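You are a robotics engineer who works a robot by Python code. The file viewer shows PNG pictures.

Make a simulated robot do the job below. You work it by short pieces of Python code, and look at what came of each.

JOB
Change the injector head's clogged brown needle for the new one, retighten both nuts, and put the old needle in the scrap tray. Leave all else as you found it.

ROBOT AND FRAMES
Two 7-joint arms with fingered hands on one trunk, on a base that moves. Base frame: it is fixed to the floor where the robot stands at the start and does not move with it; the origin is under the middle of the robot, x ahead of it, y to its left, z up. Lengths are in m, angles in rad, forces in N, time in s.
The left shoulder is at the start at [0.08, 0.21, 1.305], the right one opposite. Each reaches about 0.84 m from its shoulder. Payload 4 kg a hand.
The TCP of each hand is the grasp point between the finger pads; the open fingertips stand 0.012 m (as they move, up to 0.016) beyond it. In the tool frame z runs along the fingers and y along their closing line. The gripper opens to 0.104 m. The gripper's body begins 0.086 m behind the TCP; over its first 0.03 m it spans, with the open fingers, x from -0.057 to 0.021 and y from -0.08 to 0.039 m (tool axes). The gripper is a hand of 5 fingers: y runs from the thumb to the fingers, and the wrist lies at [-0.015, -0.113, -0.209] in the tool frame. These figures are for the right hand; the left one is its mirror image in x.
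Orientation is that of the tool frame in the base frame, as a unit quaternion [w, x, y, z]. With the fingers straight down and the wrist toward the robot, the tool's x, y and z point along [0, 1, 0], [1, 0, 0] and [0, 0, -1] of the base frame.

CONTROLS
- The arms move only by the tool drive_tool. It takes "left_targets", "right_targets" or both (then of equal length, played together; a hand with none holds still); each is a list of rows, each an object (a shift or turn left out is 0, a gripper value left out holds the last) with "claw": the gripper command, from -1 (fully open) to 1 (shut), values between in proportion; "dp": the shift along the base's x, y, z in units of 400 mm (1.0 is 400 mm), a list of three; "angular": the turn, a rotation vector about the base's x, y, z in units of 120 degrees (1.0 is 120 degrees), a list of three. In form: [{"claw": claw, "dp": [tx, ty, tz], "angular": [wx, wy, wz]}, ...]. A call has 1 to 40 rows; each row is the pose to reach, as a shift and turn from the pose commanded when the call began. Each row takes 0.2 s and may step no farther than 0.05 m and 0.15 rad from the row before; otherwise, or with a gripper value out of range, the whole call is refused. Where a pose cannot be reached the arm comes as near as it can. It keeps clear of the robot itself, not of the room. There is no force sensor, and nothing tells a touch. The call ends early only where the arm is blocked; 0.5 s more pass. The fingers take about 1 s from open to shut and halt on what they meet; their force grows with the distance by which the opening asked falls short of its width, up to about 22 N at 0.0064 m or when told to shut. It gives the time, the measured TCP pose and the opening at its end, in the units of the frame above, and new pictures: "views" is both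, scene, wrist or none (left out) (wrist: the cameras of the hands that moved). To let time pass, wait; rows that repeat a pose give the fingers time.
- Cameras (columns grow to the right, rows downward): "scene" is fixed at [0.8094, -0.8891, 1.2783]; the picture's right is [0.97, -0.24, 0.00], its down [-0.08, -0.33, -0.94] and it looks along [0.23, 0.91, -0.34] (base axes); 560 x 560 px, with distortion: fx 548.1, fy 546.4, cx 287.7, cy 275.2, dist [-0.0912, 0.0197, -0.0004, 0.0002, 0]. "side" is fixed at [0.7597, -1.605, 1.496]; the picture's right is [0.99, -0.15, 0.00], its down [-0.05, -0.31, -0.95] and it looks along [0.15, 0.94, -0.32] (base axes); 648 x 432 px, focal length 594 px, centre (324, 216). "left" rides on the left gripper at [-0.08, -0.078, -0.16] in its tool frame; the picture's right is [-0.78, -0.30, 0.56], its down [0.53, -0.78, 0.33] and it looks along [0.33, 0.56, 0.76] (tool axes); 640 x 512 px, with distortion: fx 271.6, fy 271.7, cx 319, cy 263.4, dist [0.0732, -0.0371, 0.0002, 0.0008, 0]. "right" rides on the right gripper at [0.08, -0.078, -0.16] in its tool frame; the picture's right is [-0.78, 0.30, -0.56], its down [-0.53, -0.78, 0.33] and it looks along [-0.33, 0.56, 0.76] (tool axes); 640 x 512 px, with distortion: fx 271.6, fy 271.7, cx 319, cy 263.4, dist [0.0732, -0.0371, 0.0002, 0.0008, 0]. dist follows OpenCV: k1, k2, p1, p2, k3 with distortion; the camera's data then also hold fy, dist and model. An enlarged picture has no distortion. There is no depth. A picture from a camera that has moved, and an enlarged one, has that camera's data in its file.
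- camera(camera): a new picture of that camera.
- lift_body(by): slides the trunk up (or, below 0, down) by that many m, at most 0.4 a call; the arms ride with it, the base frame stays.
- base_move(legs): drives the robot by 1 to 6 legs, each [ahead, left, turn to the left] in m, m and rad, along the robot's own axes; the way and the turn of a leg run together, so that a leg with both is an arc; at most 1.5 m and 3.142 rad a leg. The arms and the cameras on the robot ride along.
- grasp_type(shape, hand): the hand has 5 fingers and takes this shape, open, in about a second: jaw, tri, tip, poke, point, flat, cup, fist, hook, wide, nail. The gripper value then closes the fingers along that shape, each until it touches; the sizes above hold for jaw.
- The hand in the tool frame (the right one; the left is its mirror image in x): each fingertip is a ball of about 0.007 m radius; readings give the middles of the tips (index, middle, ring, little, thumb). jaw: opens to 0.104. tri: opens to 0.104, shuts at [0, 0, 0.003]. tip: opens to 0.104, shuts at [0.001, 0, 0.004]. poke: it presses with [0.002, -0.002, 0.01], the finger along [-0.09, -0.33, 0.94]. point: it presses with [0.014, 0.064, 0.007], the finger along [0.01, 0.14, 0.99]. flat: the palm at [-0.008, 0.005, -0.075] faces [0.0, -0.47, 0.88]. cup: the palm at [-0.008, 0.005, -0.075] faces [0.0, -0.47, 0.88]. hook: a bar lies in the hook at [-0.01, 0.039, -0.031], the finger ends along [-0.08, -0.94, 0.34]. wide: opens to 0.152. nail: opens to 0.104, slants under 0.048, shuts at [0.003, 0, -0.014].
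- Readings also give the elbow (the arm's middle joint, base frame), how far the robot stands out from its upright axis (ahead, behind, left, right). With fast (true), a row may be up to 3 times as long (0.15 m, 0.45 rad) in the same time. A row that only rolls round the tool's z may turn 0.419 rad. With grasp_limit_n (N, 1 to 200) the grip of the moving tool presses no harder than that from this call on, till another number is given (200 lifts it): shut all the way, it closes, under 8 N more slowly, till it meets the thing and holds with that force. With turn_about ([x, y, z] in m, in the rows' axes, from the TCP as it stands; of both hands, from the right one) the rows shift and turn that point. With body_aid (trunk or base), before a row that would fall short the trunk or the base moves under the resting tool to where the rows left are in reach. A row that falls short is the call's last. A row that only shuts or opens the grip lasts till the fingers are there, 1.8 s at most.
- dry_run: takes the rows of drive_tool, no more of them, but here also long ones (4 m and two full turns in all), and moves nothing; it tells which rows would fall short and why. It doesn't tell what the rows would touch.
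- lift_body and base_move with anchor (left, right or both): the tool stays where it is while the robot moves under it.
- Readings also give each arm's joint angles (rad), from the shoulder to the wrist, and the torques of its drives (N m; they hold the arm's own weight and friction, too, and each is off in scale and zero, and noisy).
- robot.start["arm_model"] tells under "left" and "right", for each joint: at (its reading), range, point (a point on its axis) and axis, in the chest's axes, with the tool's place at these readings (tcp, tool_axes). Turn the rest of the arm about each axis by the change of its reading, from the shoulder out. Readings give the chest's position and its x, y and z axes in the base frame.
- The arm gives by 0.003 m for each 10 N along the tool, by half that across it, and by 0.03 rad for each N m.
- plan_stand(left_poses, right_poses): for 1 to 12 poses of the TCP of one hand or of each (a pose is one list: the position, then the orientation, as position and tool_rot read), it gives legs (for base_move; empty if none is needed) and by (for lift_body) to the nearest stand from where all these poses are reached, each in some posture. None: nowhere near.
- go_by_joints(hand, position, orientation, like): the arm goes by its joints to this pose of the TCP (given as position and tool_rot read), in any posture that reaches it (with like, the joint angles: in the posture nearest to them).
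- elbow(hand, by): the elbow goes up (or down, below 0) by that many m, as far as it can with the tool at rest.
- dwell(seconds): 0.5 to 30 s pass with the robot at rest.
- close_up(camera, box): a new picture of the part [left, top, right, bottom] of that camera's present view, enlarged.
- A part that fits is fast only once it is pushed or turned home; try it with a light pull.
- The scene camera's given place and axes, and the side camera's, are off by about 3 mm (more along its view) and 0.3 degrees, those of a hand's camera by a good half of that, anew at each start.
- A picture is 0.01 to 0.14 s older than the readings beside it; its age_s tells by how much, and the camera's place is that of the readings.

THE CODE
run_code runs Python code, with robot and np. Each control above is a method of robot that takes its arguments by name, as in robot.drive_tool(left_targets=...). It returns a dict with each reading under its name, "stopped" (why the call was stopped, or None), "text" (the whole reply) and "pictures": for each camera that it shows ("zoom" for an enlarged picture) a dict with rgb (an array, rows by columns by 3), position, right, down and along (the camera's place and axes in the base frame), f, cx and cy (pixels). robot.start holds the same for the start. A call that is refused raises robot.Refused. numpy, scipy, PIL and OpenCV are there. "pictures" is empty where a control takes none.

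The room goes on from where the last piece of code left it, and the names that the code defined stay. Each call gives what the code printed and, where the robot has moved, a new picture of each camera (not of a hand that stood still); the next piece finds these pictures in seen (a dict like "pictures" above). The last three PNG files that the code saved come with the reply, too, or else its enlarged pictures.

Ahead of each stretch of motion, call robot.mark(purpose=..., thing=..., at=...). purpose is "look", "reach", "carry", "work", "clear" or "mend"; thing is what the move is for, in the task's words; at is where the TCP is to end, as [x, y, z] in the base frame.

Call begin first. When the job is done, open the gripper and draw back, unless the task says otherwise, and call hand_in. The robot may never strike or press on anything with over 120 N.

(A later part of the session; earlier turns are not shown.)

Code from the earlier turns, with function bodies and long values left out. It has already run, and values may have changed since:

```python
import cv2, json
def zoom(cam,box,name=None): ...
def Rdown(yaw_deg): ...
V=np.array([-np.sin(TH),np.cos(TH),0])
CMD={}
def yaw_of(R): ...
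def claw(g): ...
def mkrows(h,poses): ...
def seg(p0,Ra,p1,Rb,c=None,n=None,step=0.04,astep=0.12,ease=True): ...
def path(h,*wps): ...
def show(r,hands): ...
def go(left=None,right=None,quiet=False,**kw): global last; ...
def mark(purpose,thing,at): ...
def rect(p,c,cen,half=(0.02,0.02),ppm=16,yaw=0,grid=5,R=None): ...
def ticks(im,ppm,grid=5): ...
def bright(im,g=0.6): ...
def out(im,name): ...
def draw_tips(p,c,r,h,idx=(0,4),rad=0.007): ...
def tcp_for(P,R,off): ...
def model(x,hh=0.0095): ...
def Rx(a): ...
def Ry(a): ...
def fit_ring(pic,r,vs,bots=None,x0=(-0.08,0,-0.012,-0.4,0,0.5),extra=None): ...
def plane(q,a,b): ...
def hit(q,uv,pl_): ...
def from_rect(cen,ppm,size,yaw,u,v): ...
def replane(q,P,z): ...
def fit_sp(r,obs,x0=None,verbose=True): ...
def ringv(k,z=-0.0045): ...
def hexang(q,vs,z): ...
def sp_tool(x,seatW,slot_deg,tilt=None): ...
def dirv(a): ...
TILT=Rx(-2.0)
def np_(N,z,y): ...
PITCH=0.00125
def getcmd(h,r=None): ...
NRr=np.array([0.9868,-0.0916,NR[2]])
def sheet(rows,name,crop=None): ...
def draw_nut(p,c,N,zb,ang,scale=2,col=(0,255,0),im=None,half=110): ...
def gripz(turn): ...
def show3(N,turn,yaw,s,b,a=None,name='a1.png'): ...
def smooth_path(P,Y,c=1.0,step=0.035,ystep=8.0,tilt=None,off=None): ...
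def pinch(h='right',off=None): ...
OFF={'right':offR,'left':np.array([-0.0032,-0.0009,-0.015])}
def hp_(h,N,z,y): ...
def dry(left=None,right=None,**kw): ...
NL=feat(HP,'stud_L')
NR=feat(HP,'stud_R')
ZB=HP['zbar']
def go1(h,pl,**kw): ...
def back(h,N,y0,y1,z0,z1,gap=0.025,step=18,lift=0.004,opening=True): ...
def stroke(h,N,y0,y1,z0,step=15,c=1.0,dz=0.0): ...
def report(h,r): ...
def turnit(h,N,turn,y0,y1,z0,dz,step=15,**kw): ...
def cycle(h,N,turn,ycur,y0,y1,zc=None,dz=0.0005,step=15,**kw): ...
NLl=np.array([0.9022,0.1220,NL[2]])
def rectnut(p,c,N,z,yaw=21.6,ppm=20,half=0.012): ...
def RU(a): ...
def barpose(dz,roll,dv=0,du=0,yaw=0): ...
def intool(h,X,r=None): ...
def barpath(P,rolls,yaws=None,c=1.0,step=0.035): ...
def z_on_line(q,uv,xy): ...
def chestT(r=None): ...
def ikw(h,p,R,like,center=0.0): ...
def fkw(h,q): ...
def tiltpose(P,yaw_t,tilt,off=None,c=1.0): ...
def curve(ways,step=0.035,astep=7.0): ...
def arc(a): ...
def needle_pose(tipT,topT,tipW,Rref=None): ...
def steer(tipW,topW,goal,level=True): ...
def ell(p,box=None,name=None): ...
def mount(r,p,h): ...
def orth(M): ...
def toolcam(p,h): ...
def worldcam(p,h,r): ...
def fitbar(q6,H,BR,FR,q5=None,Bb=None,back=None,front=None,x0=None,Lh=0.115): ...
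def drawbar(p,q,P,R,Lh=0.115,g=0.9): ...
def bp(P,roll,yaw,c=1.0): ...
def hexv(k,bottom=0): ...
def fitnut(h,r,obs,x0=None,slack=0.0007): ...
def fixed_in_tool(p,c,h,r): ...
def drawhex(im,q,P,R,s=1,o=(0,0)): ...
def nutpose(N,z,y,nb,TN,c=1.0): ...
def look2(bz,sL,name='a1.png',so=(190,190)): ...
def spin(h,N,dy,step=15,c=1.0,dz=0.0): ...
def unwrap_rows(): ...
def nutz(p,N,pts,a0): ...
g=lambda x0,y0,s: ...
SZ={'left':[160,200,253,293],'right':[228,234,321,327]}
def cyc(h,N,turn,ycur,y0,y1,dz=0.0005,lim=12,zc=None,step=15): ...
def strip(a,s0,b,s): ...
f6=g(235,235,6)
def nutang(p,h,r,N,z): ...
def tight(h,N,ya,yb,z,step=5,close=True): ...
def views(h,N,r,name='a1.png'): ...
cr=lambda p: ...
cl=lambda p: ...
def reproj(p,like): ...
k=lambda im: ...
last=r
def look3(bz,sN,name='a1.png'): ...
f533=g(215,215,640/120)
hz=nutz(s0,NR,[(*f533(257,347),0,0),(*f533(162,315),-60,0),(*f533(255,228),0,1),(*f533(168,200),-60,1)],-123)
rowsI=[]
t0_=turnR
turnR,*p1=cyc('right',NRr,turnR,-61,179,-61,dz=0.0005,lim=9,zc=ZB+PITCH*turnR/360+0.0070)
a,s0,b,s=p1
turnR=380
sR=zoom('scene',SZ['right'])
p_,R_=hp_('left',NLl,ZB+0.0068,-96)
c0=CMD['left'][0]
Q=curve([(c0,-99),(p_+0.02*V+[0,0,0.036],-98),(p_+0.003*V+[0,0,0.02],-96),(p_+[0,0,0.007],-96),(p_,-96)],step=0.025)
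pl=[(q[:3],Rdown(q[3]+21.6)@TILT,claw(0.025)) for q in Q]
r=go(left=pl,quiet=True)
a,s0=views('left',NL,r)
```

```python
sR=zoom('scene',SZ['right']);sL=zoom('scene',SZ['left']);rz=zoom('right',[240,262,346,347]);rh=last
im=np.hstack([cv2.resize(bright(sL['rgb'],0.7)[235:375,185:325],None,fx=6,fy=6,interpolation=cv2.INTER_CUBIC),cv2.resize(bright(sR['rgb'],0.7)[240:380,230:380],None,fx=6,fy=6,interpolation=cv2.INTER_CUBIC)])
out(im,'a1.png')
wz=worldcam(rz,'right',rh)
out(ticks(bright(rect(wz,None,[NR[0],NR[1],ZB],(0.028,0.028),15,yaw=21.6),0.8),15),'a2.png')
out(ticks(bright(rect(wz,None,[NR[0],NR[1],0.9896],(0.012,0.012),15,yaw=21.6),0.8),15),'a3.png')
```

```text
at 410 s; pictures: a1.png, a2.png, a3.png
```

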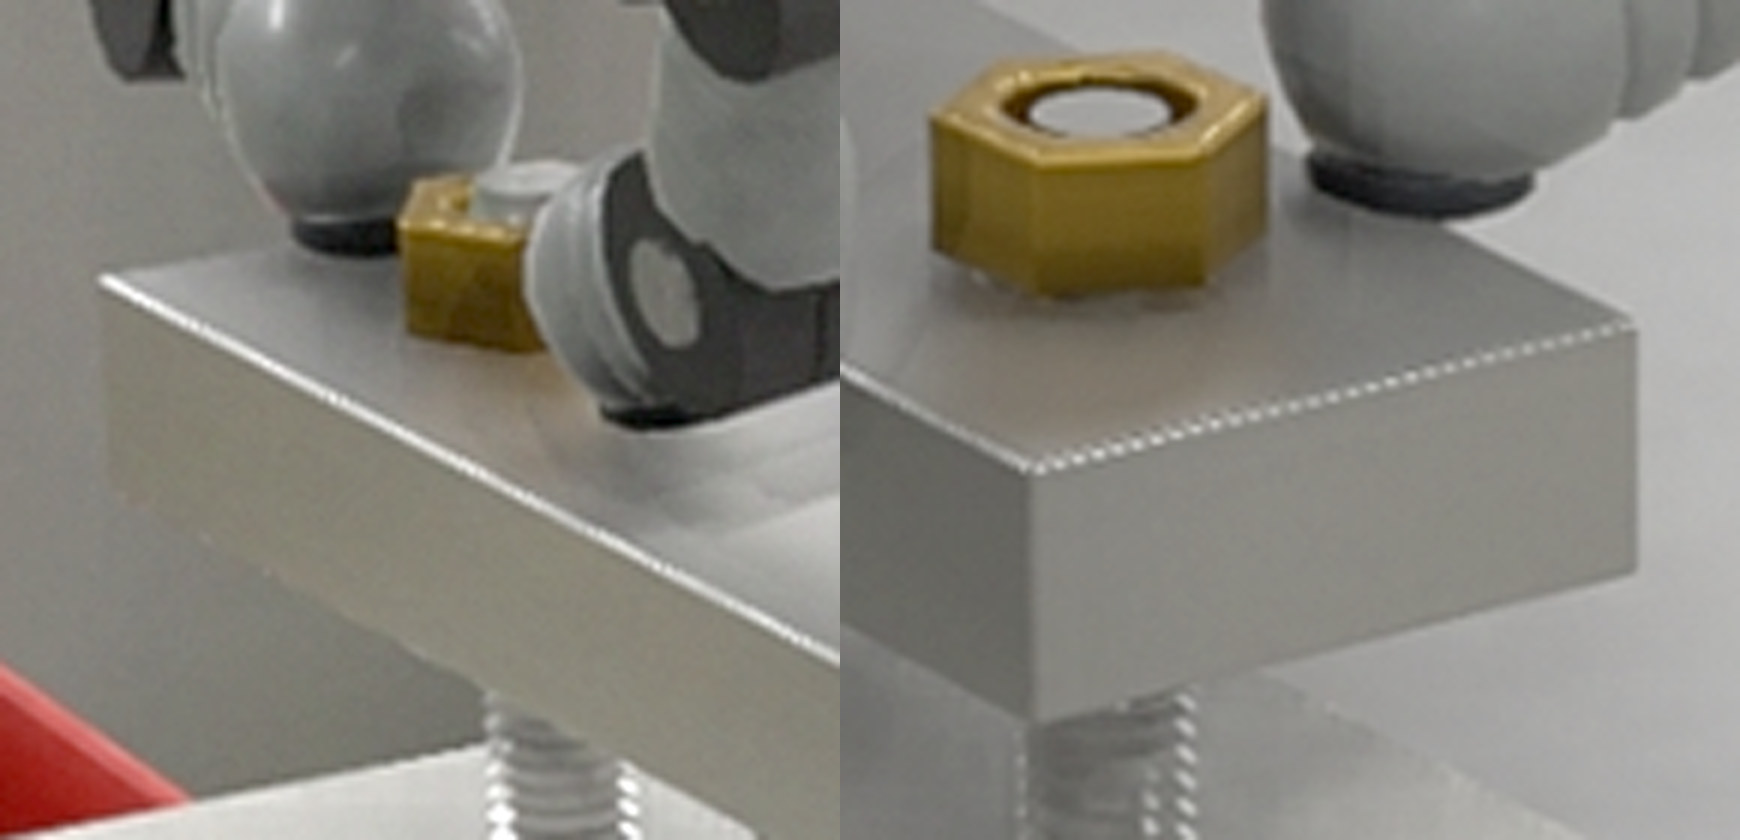

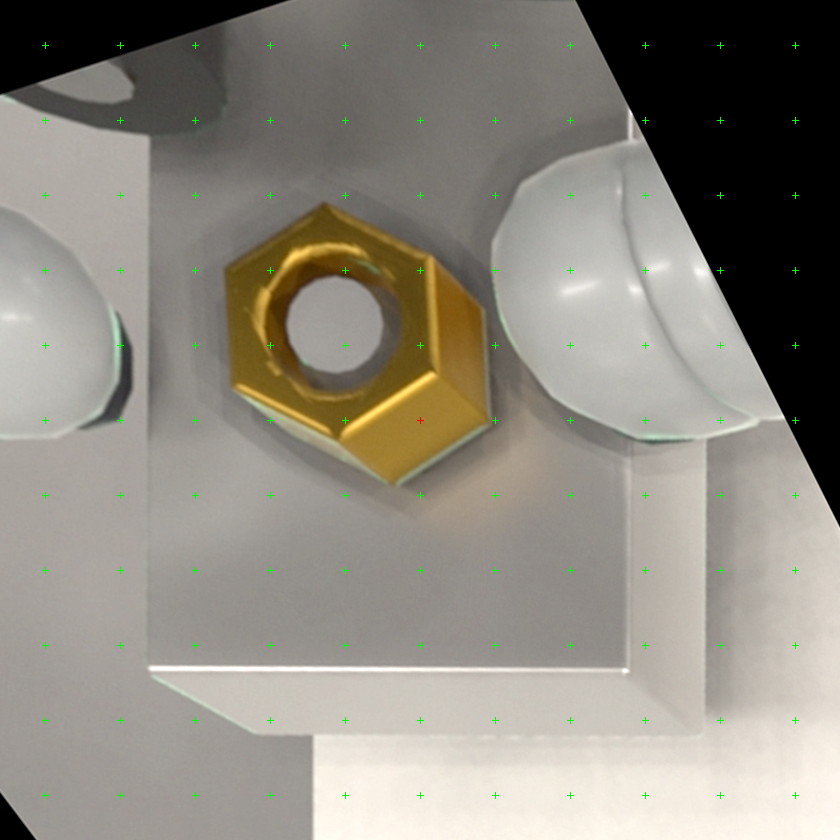

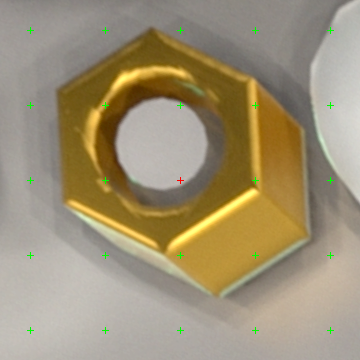

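```python
pl=[(CMD['left'][0],CMD['left'][1],1.0)]+[(*hp_('left',NLl,ZB+0.0068,y),1.0) for y in(-90,-84,-78,-72,-66)]
mark('mend','left nut',pl[-1][0]);r=go(left=pl,quiet=True,grasp_limit_n=12);report('left',r);print(r['left_joint torques'])
a,s0=views('left',NL,r);sR=zoom('scene',SZ['right'])
def ends(name='a2.png'):
    sR=zoom('scene',SZ['right']);sL=zoom('scene',SZ['left'])
    im=np.hstack([cv2.resize(bright(sL['rgb'],0.7)[235:375,185:325],None,fx=6,fy=6,interpolation=cv2.INTER_CUBIC),cv2.resize(bright(sR['rgb'],0.7)[240:380,230:380],None,fx=6,fy=6,interpolation=cv2.INTER_CUBIC)])
    im[483,840::4]=(255,0,0);im[280,:840:4]=(255,0,0)
    out(im,name);return sL,sR
sL,sR=ends()
```

```text
err [1.4 1.2 1.5] yaw -66.1 gap 0.0081 tips [array([0.9098, 0.1123, 0.9889]), array([0.8945, 0.1306, 0.9898])] q 1.37 [-1.374, -1.082] tq7 -0.03 chest 1.405
[0.35, 7.4, -0.46, 5.37, 0.27, 0.02, -0.03]
at 412 s; pictures: scene, left, side, a1.png, a2.png
```

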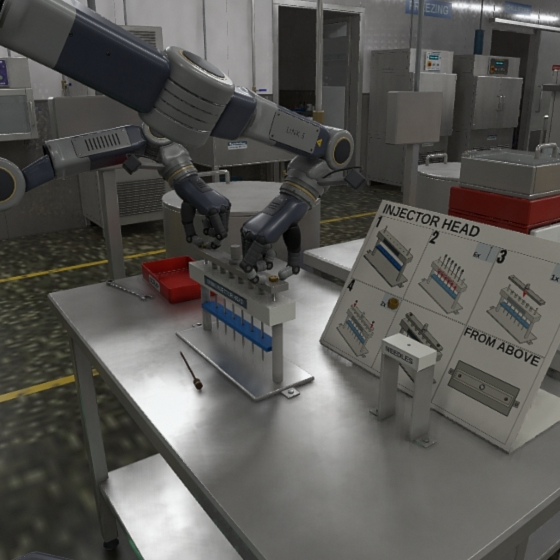

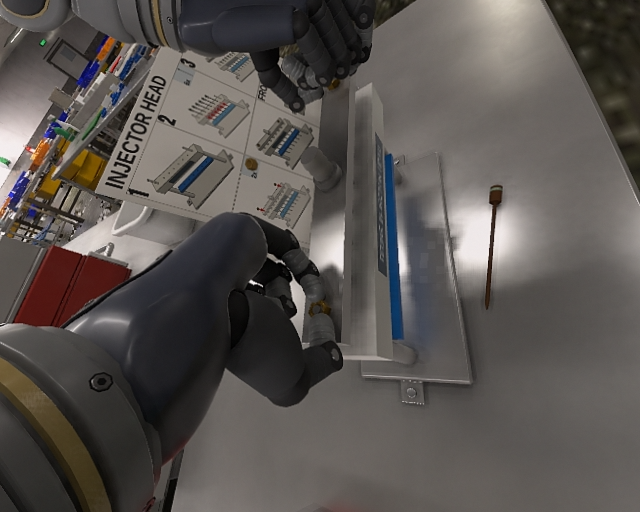

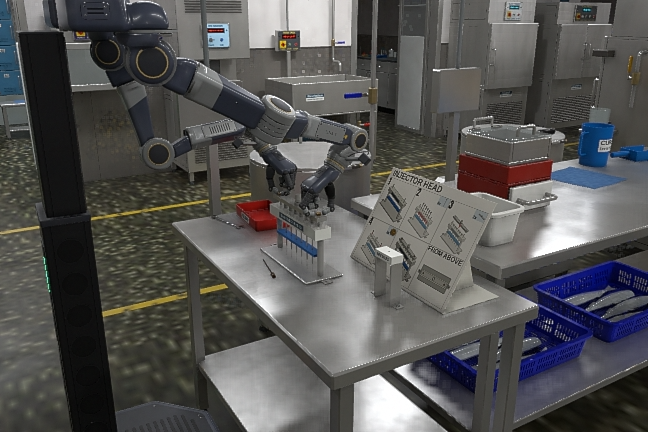

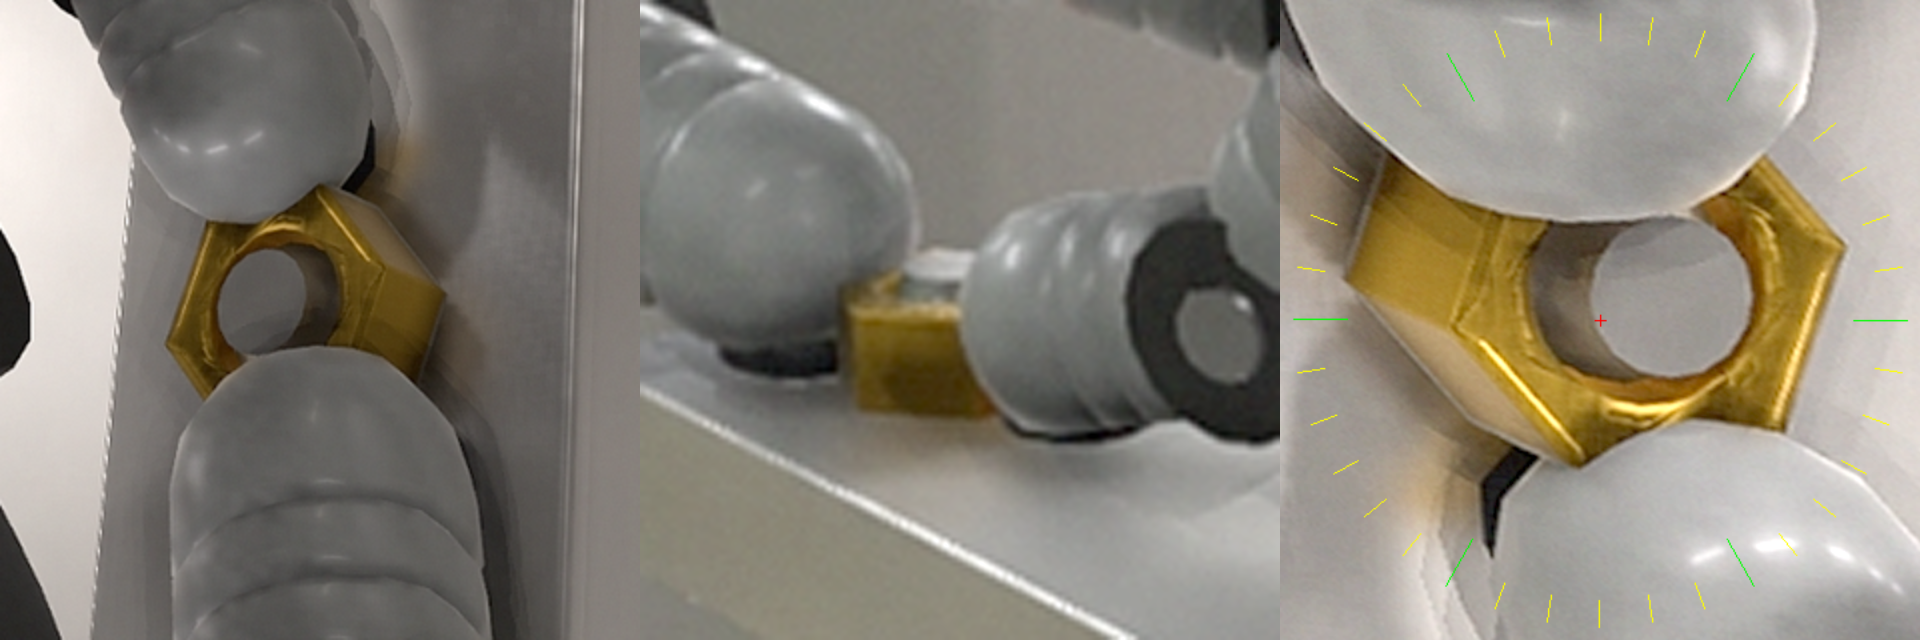

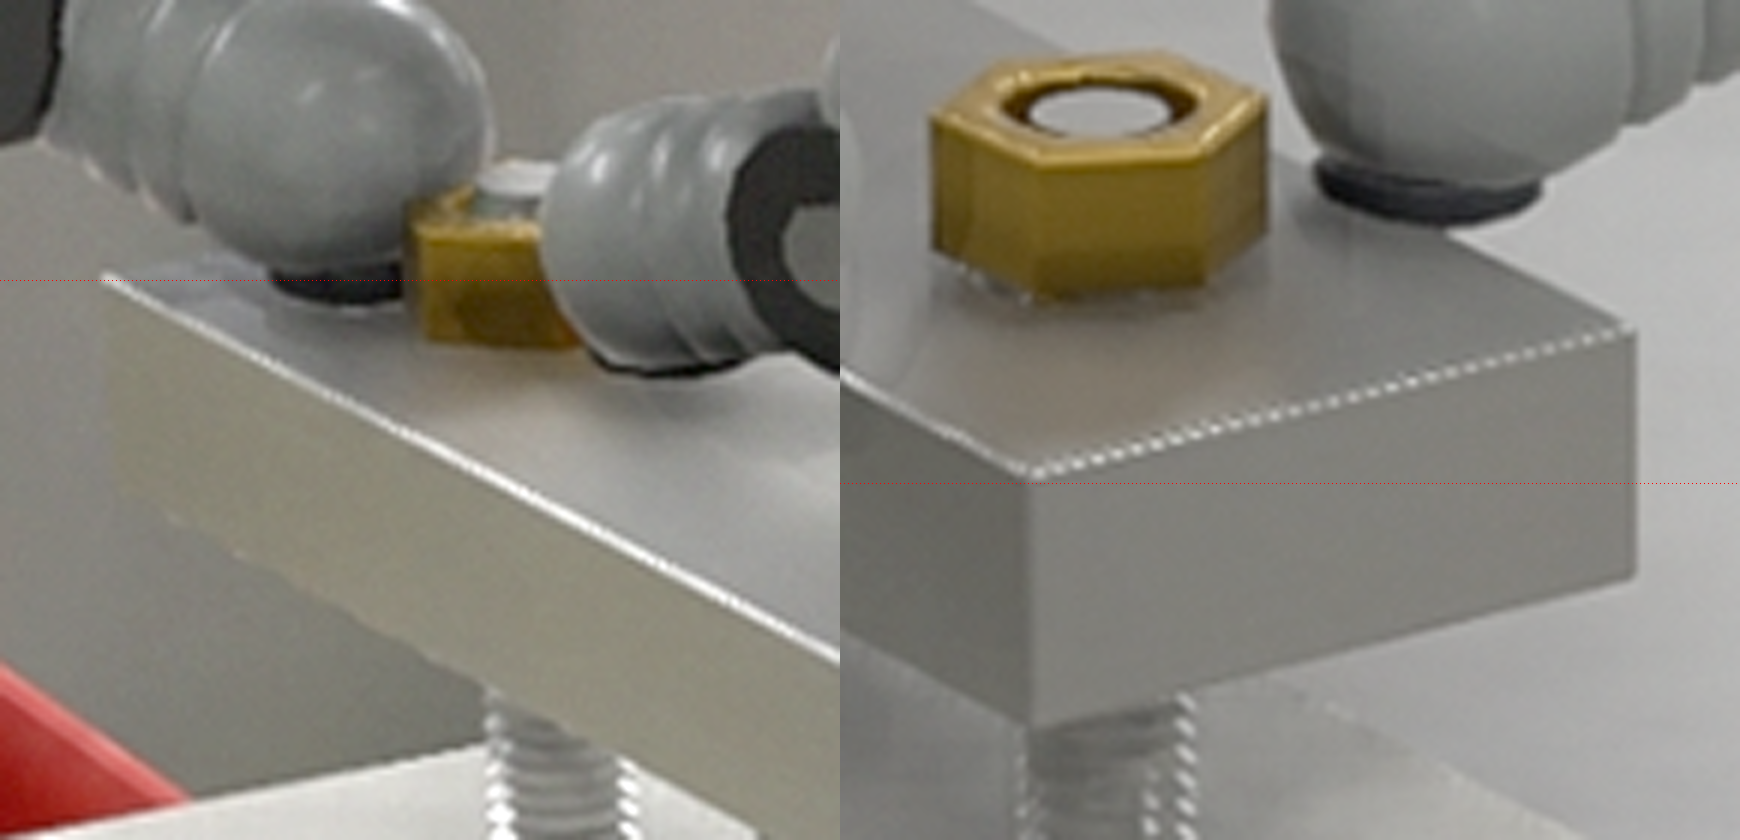

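```python
fR=g(230,240,6)
hz=nutz(sR,NR,[(*fR(195,296),0,0),(*fR(365,288),60,0),(*fR(428,234),120,0),(*fR(93,249),-60,0),(*fR(193,165),0,1),(*fR(362,158),60,1),(*fR(429,99),120,1),(*fR(90,117),-60,1)],-125);print(hz)
z0=ZB+0.0013+0.0072
pl=[(CMD['right'][0],CMD['right'][1],1.0)]+stroke('right',NRr,182,-50,z0,step=15,dz=0.0003)
mark('work','right nut',pl[-1][0]);r=go(right=pl,quiet=True,grasp_limit_n=12);report('right',r);print(r['right_fingertips'][0],r['right_fingertips'][4],r['right_joint torques'])
a,s0=views('right',NR,r);sL,sR=ends()
```

```text
(np.float64(1.55), np.float64(-125.6), np.float64(-0.16), np.float64(1.1))
err [-0.7 -1.6  1.2] yaw -50.2 gap 0.0071 tips [array([ 0.9966, -0.0981,  0.9898]), array([ 0.975 , -0.0886,  0.9921])] q 1.531 [-1.524, 1.267] tq7 0.01 chest 1.4056
[0.0033, 0.0103, -0.0131] [0.0014, -0.0131, -0.0163] [-0.4, 7.68, 1.62, 4.15, -0.81, 0.33, 0.01]
at 416 s; pictures: scene, right, side, a1.png, a2.png
```

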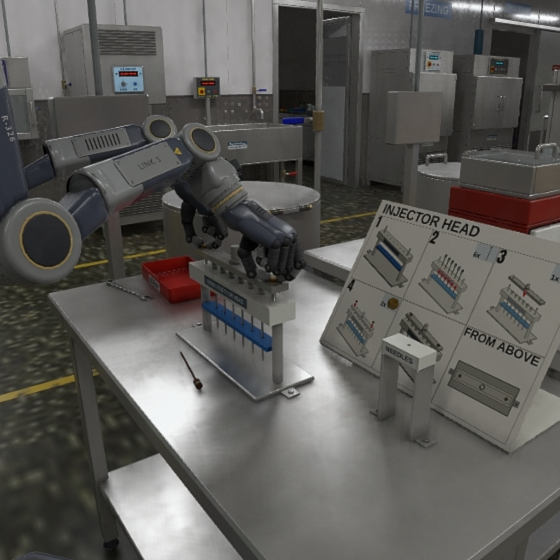

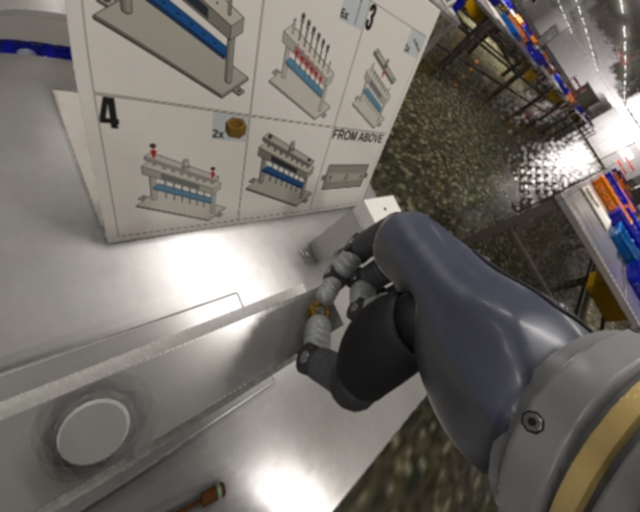

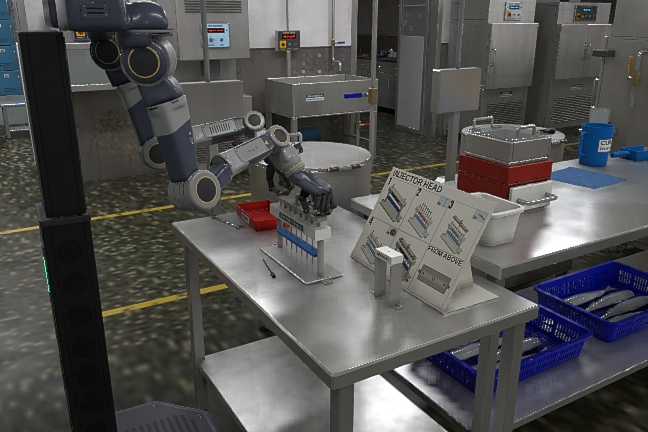

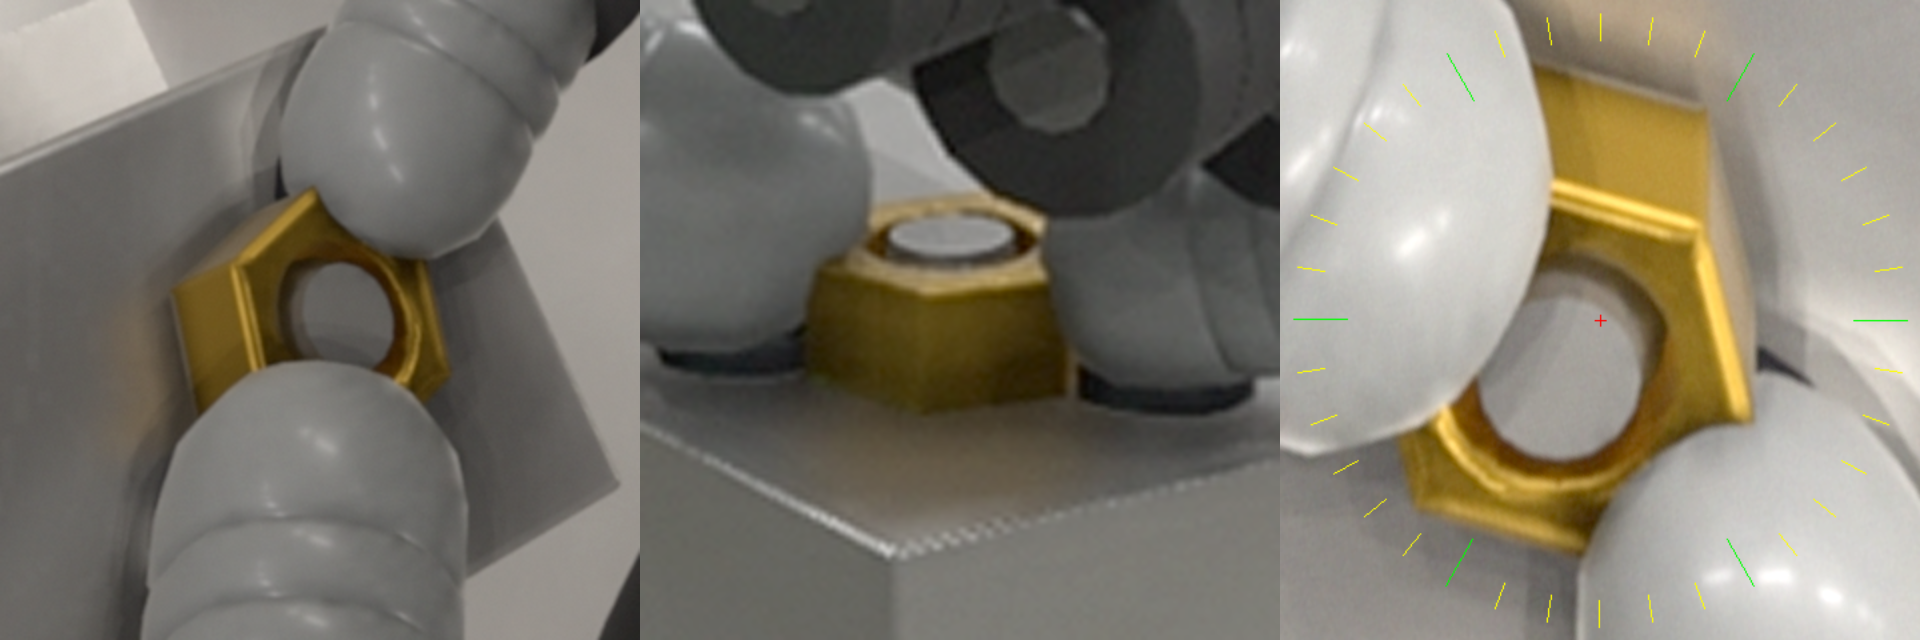

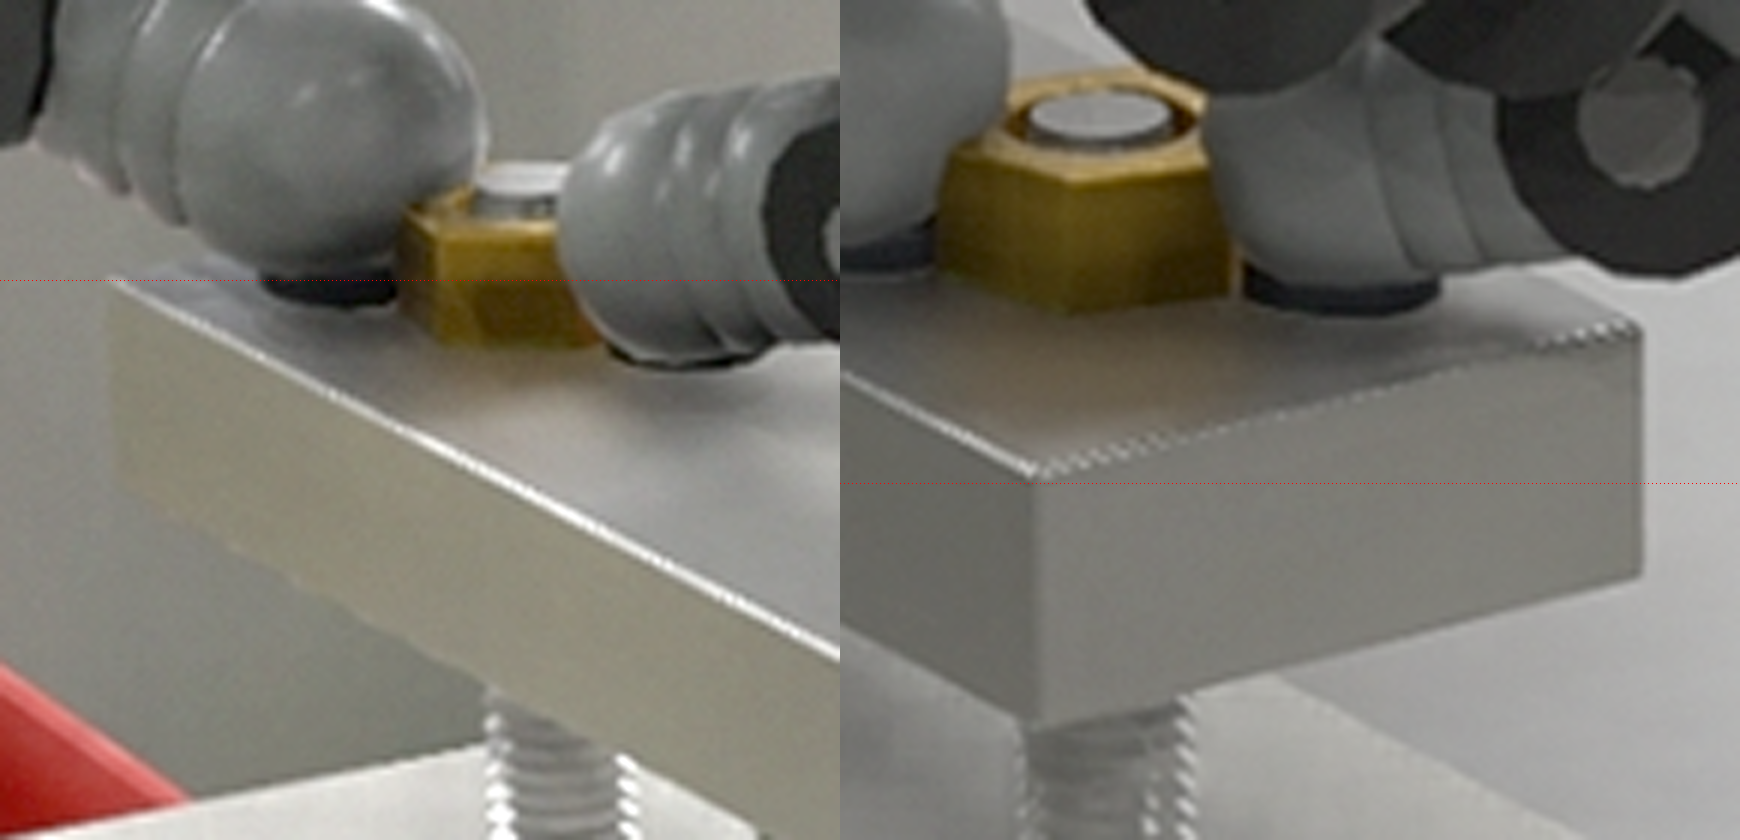

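```python
z0=ZB+0.0060
pl=back('right',NRr,-50,134,pinch('right',OFF['right'])[2],z0)
mark('reach','right nut',pl[-1][0]);r=go(right=pl,quiet=True);report('right',r)
a,s0=views('right',NR,r,'a3.png')
pl=[(CMD['right'][0],CMD['right'][1],1.0)]+stroke('right',NRr,134,-16,z0,step=12.5,dz=0.0003)
mark('work','right nut',pl[-1][0]);r=go(right=pl,quiet=True,grasp_limit_n=200);report('right',r);print(r['right_fingertips'][0],r['right_fingertips'][4],r['right_joint torques'])
a,s0=views('right',NR,r);sL,sR=ends()
```

```text
err [ 1.2 -0.6  2.4] yaw 134.3 gap 0.0256 tips [array([ 0.9693, -0.0825,  0.9903]), array([ 1.006 , -0.0993,  0.9902])] q 0.546 [-1.798, -2.281] tq7 -0.13 chest 1.4061
err [ 0.3 -1.7  1.9] yaw -15.8 gap 0.0074 tips [array([ 0.9982, -0.0903,  0.9879]), array([ 0.9754, -0.0943,  0.9891])] q 1.662 [-1.127, 0.454] tq7 0.01 chest 1.4058
[0.0044, 0.0101, -0.0127] [0.0028, -0.0129, -0.0148] [-1.42, 3.85, -0.56, 4.07, 0.06, 0.25, 0.01]
at 424 s; pictures: scene, right, side, a3.png, a1.png, a2.png
```

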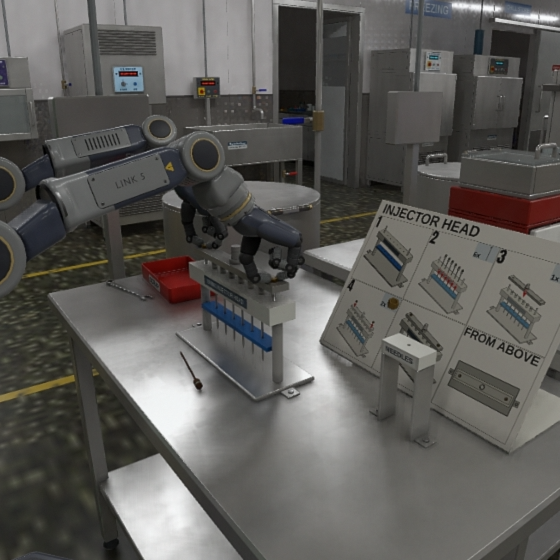

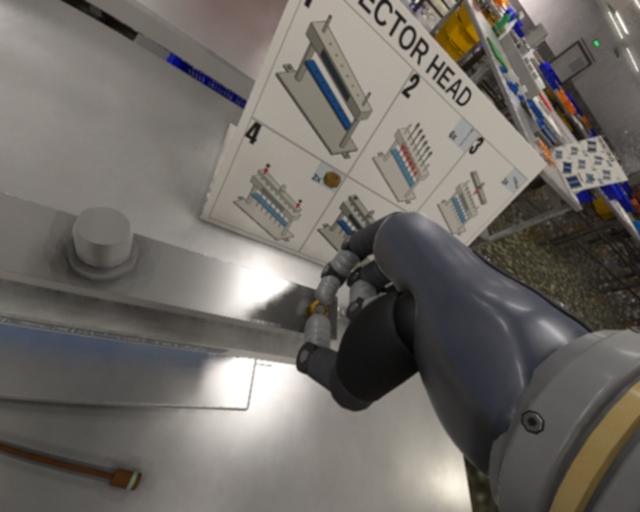

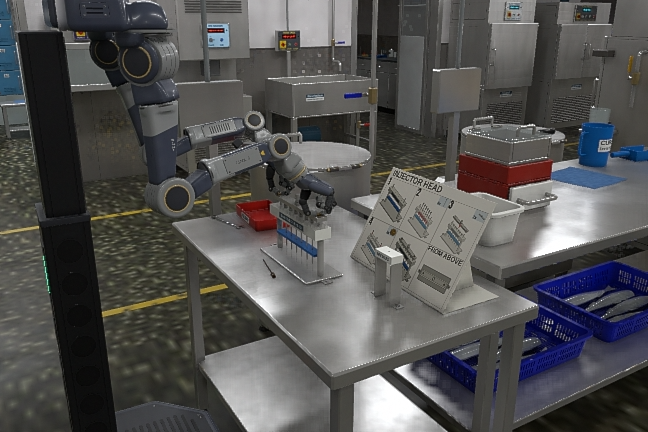

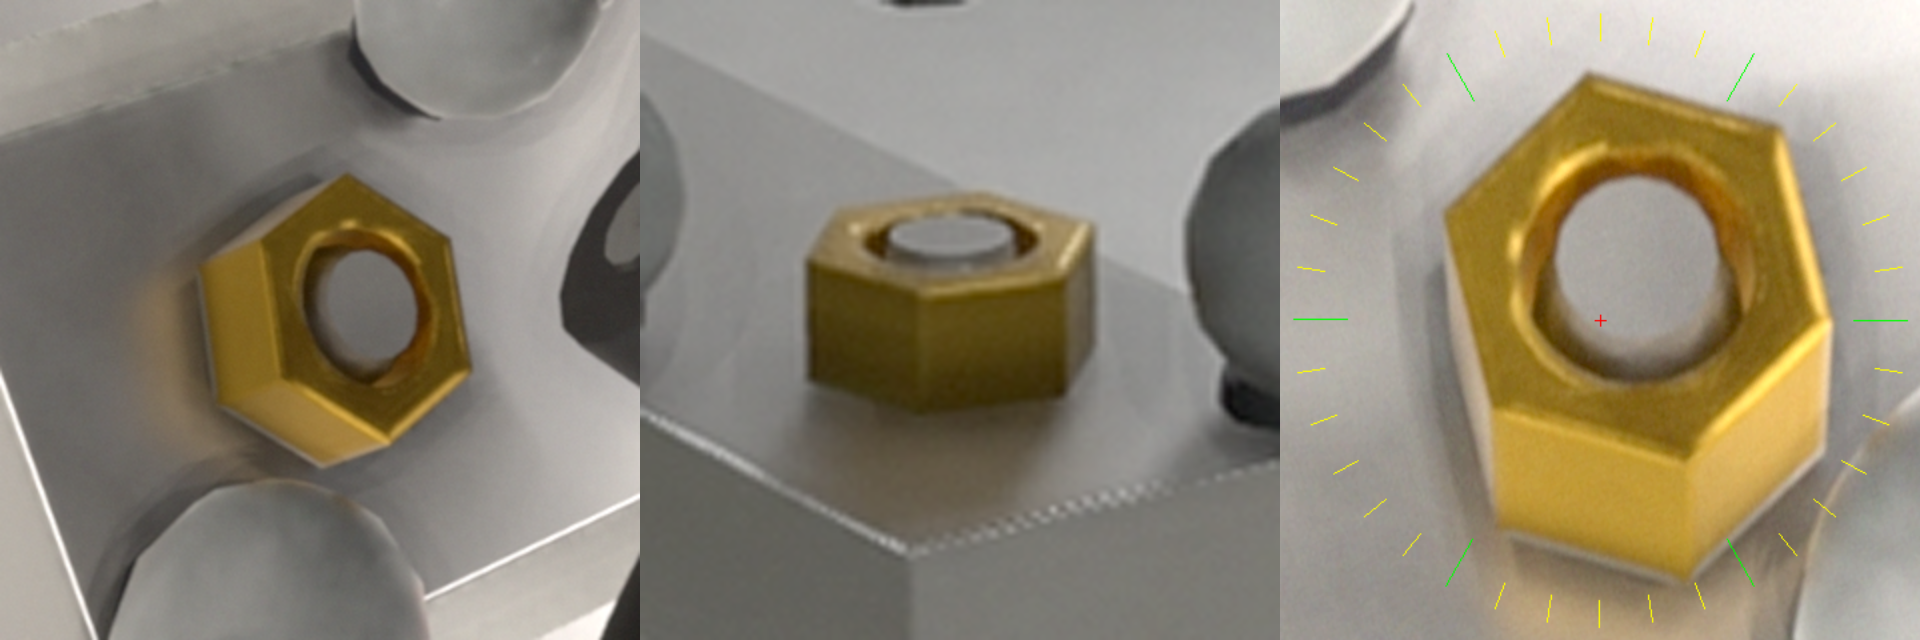

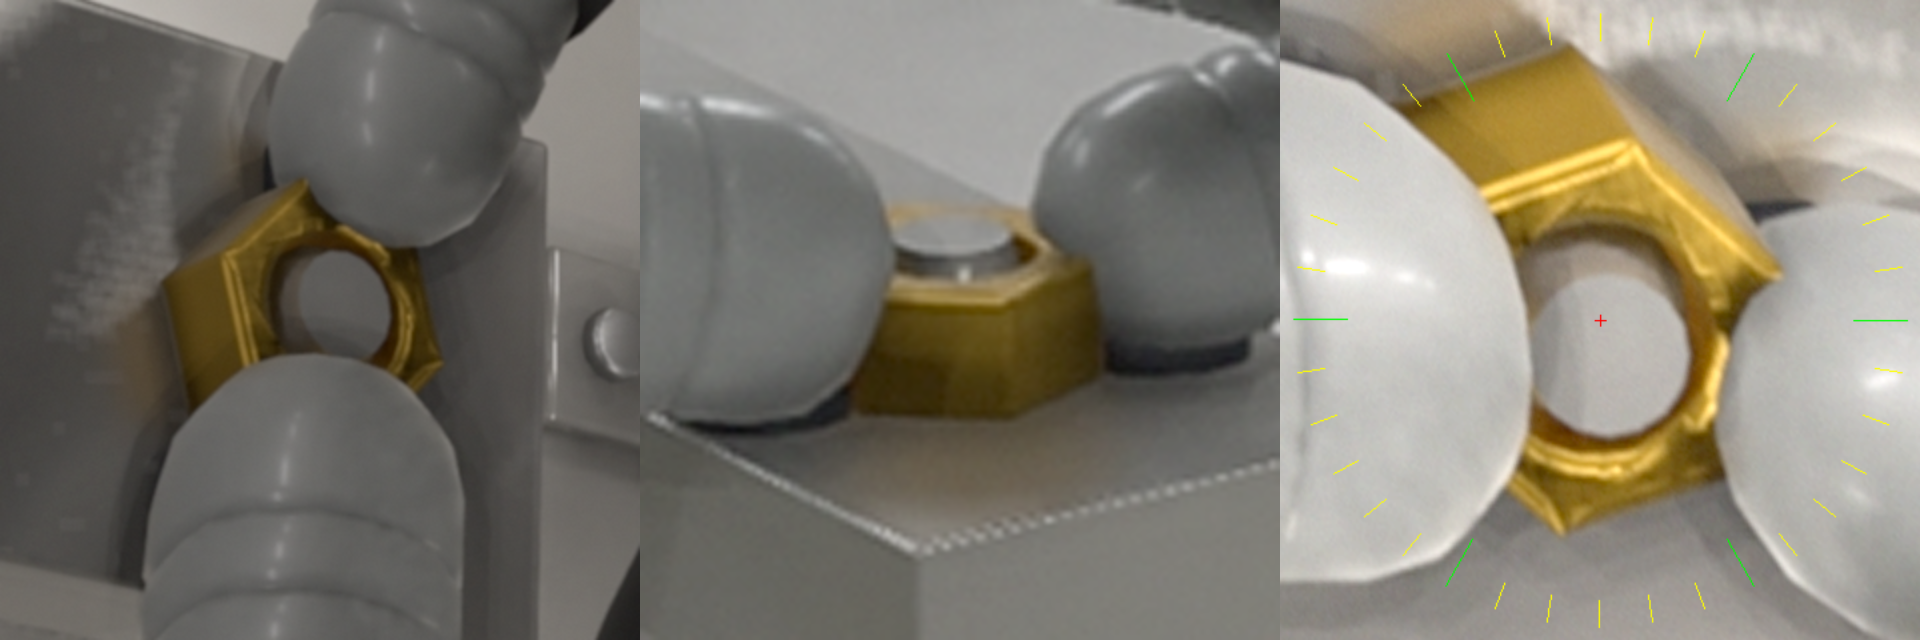

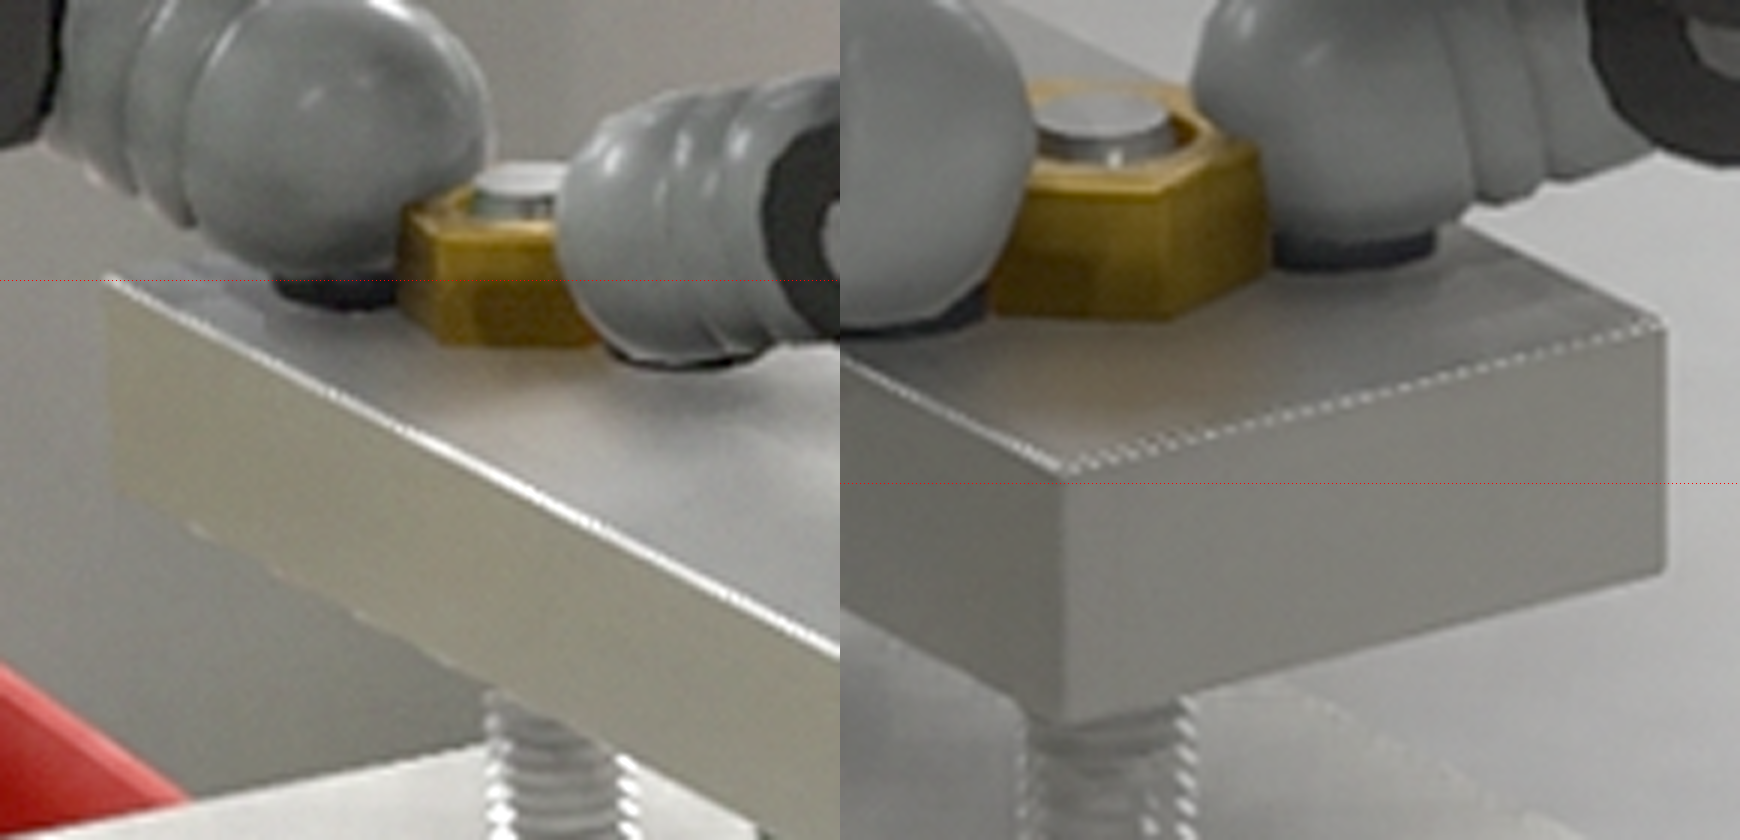

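```python
def both(yl0,yl1,yr0,yr1,z=ZB+0.0055,step=5,close=False):
    n=int(np.ceil(max(abs(yl1-yl0),abs(yr1-yr0))/step))
    L=[(*hp_('left',NLl,z,y),1.0) for y in np.linspace(yl0,yl1,n+1)[1:]];Rr_=[(*hp_('right',NRr,z,y),1.0) for y in np.linspace(yr0,yr1,n+1)[1:]]
    if close: L=[(CMD['left'][0],CMD['left'][1],1.0)]+L;Rr_=[(CMD['right'][0],CMD['right'][1],1.0)]+Rr_
    mark('work','both nuts',Rr_[-1][0]);r=go(left=L,right=Rr_,quiet=True,grasp_limit_n=200)
    for h in('left','right'): report(h,r);print('  ',r[h+'_fingertips'][0],r[h+'_fingertips'][4],r[h+'_joint torques'])
    return r
def views2(r,name='a1.png'):
    ims=[];P={}
    for h,N in(('left',NL),('right',NR)):
        a=zoom(h,[268,268,374,353] if h=='left' else [266,268,372,353]);s0=zoom('scene',SZ[h]);P[h]=(a,s0)
        ims.append(np.hstack([cv2.resize(bright(a['rgb'],0.8)[100:420,160:480],(560,560)),cv2.resize(bright(s0['rgb'],0.7)[215:335,215:335],(560,560),interpolation=cv2.INTER_CUBIC),cv2.resize(rectnut(worldcam(a,h,r),None,N,ZB+0.0067),(560,560))]))
    out(np.vstack(ims),name);return P
r=both(-66,-96,-16,-46,close=True);PV=views2(r);sL,sR=ends()
```

```text
err [-0.5  0.8  1.7] yaw -95.6 gap 0.0081 tips [array([0.9033, 0.1124, 0.9885]), array([0.8973, 0.1344, 0.9894])] q 1.077 [-1.63, -1.564] tq7 -0.14 chest 1.4067
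   [-0.0029, 0.0095, -0.0139] [-0.0026, -0.0132, -0.0156] [0.54, 7.13, -0.94, 2.68, -0.38, -0.61, -0.14]
err [-1.5 -2.4  2.8] yaw -45.7 gap 0.0075 tips [array([ 0.9963, -0.0969,  0.9885]), array([ 0.9735, -0.0895,  0.9896])] q 1.548 [-1.47, 1.189] tq7 0.06 chest 1.4067
   [0.0044, 0.0101, -0.0127] [0.0018, -0.0137, -0.0148] [-1.25, 5.48, 0.52, 3.11, 0.31, 0.45, 0.06]
at 425 s; pictures: scene, right, left, side, a1.png, a2.png
```

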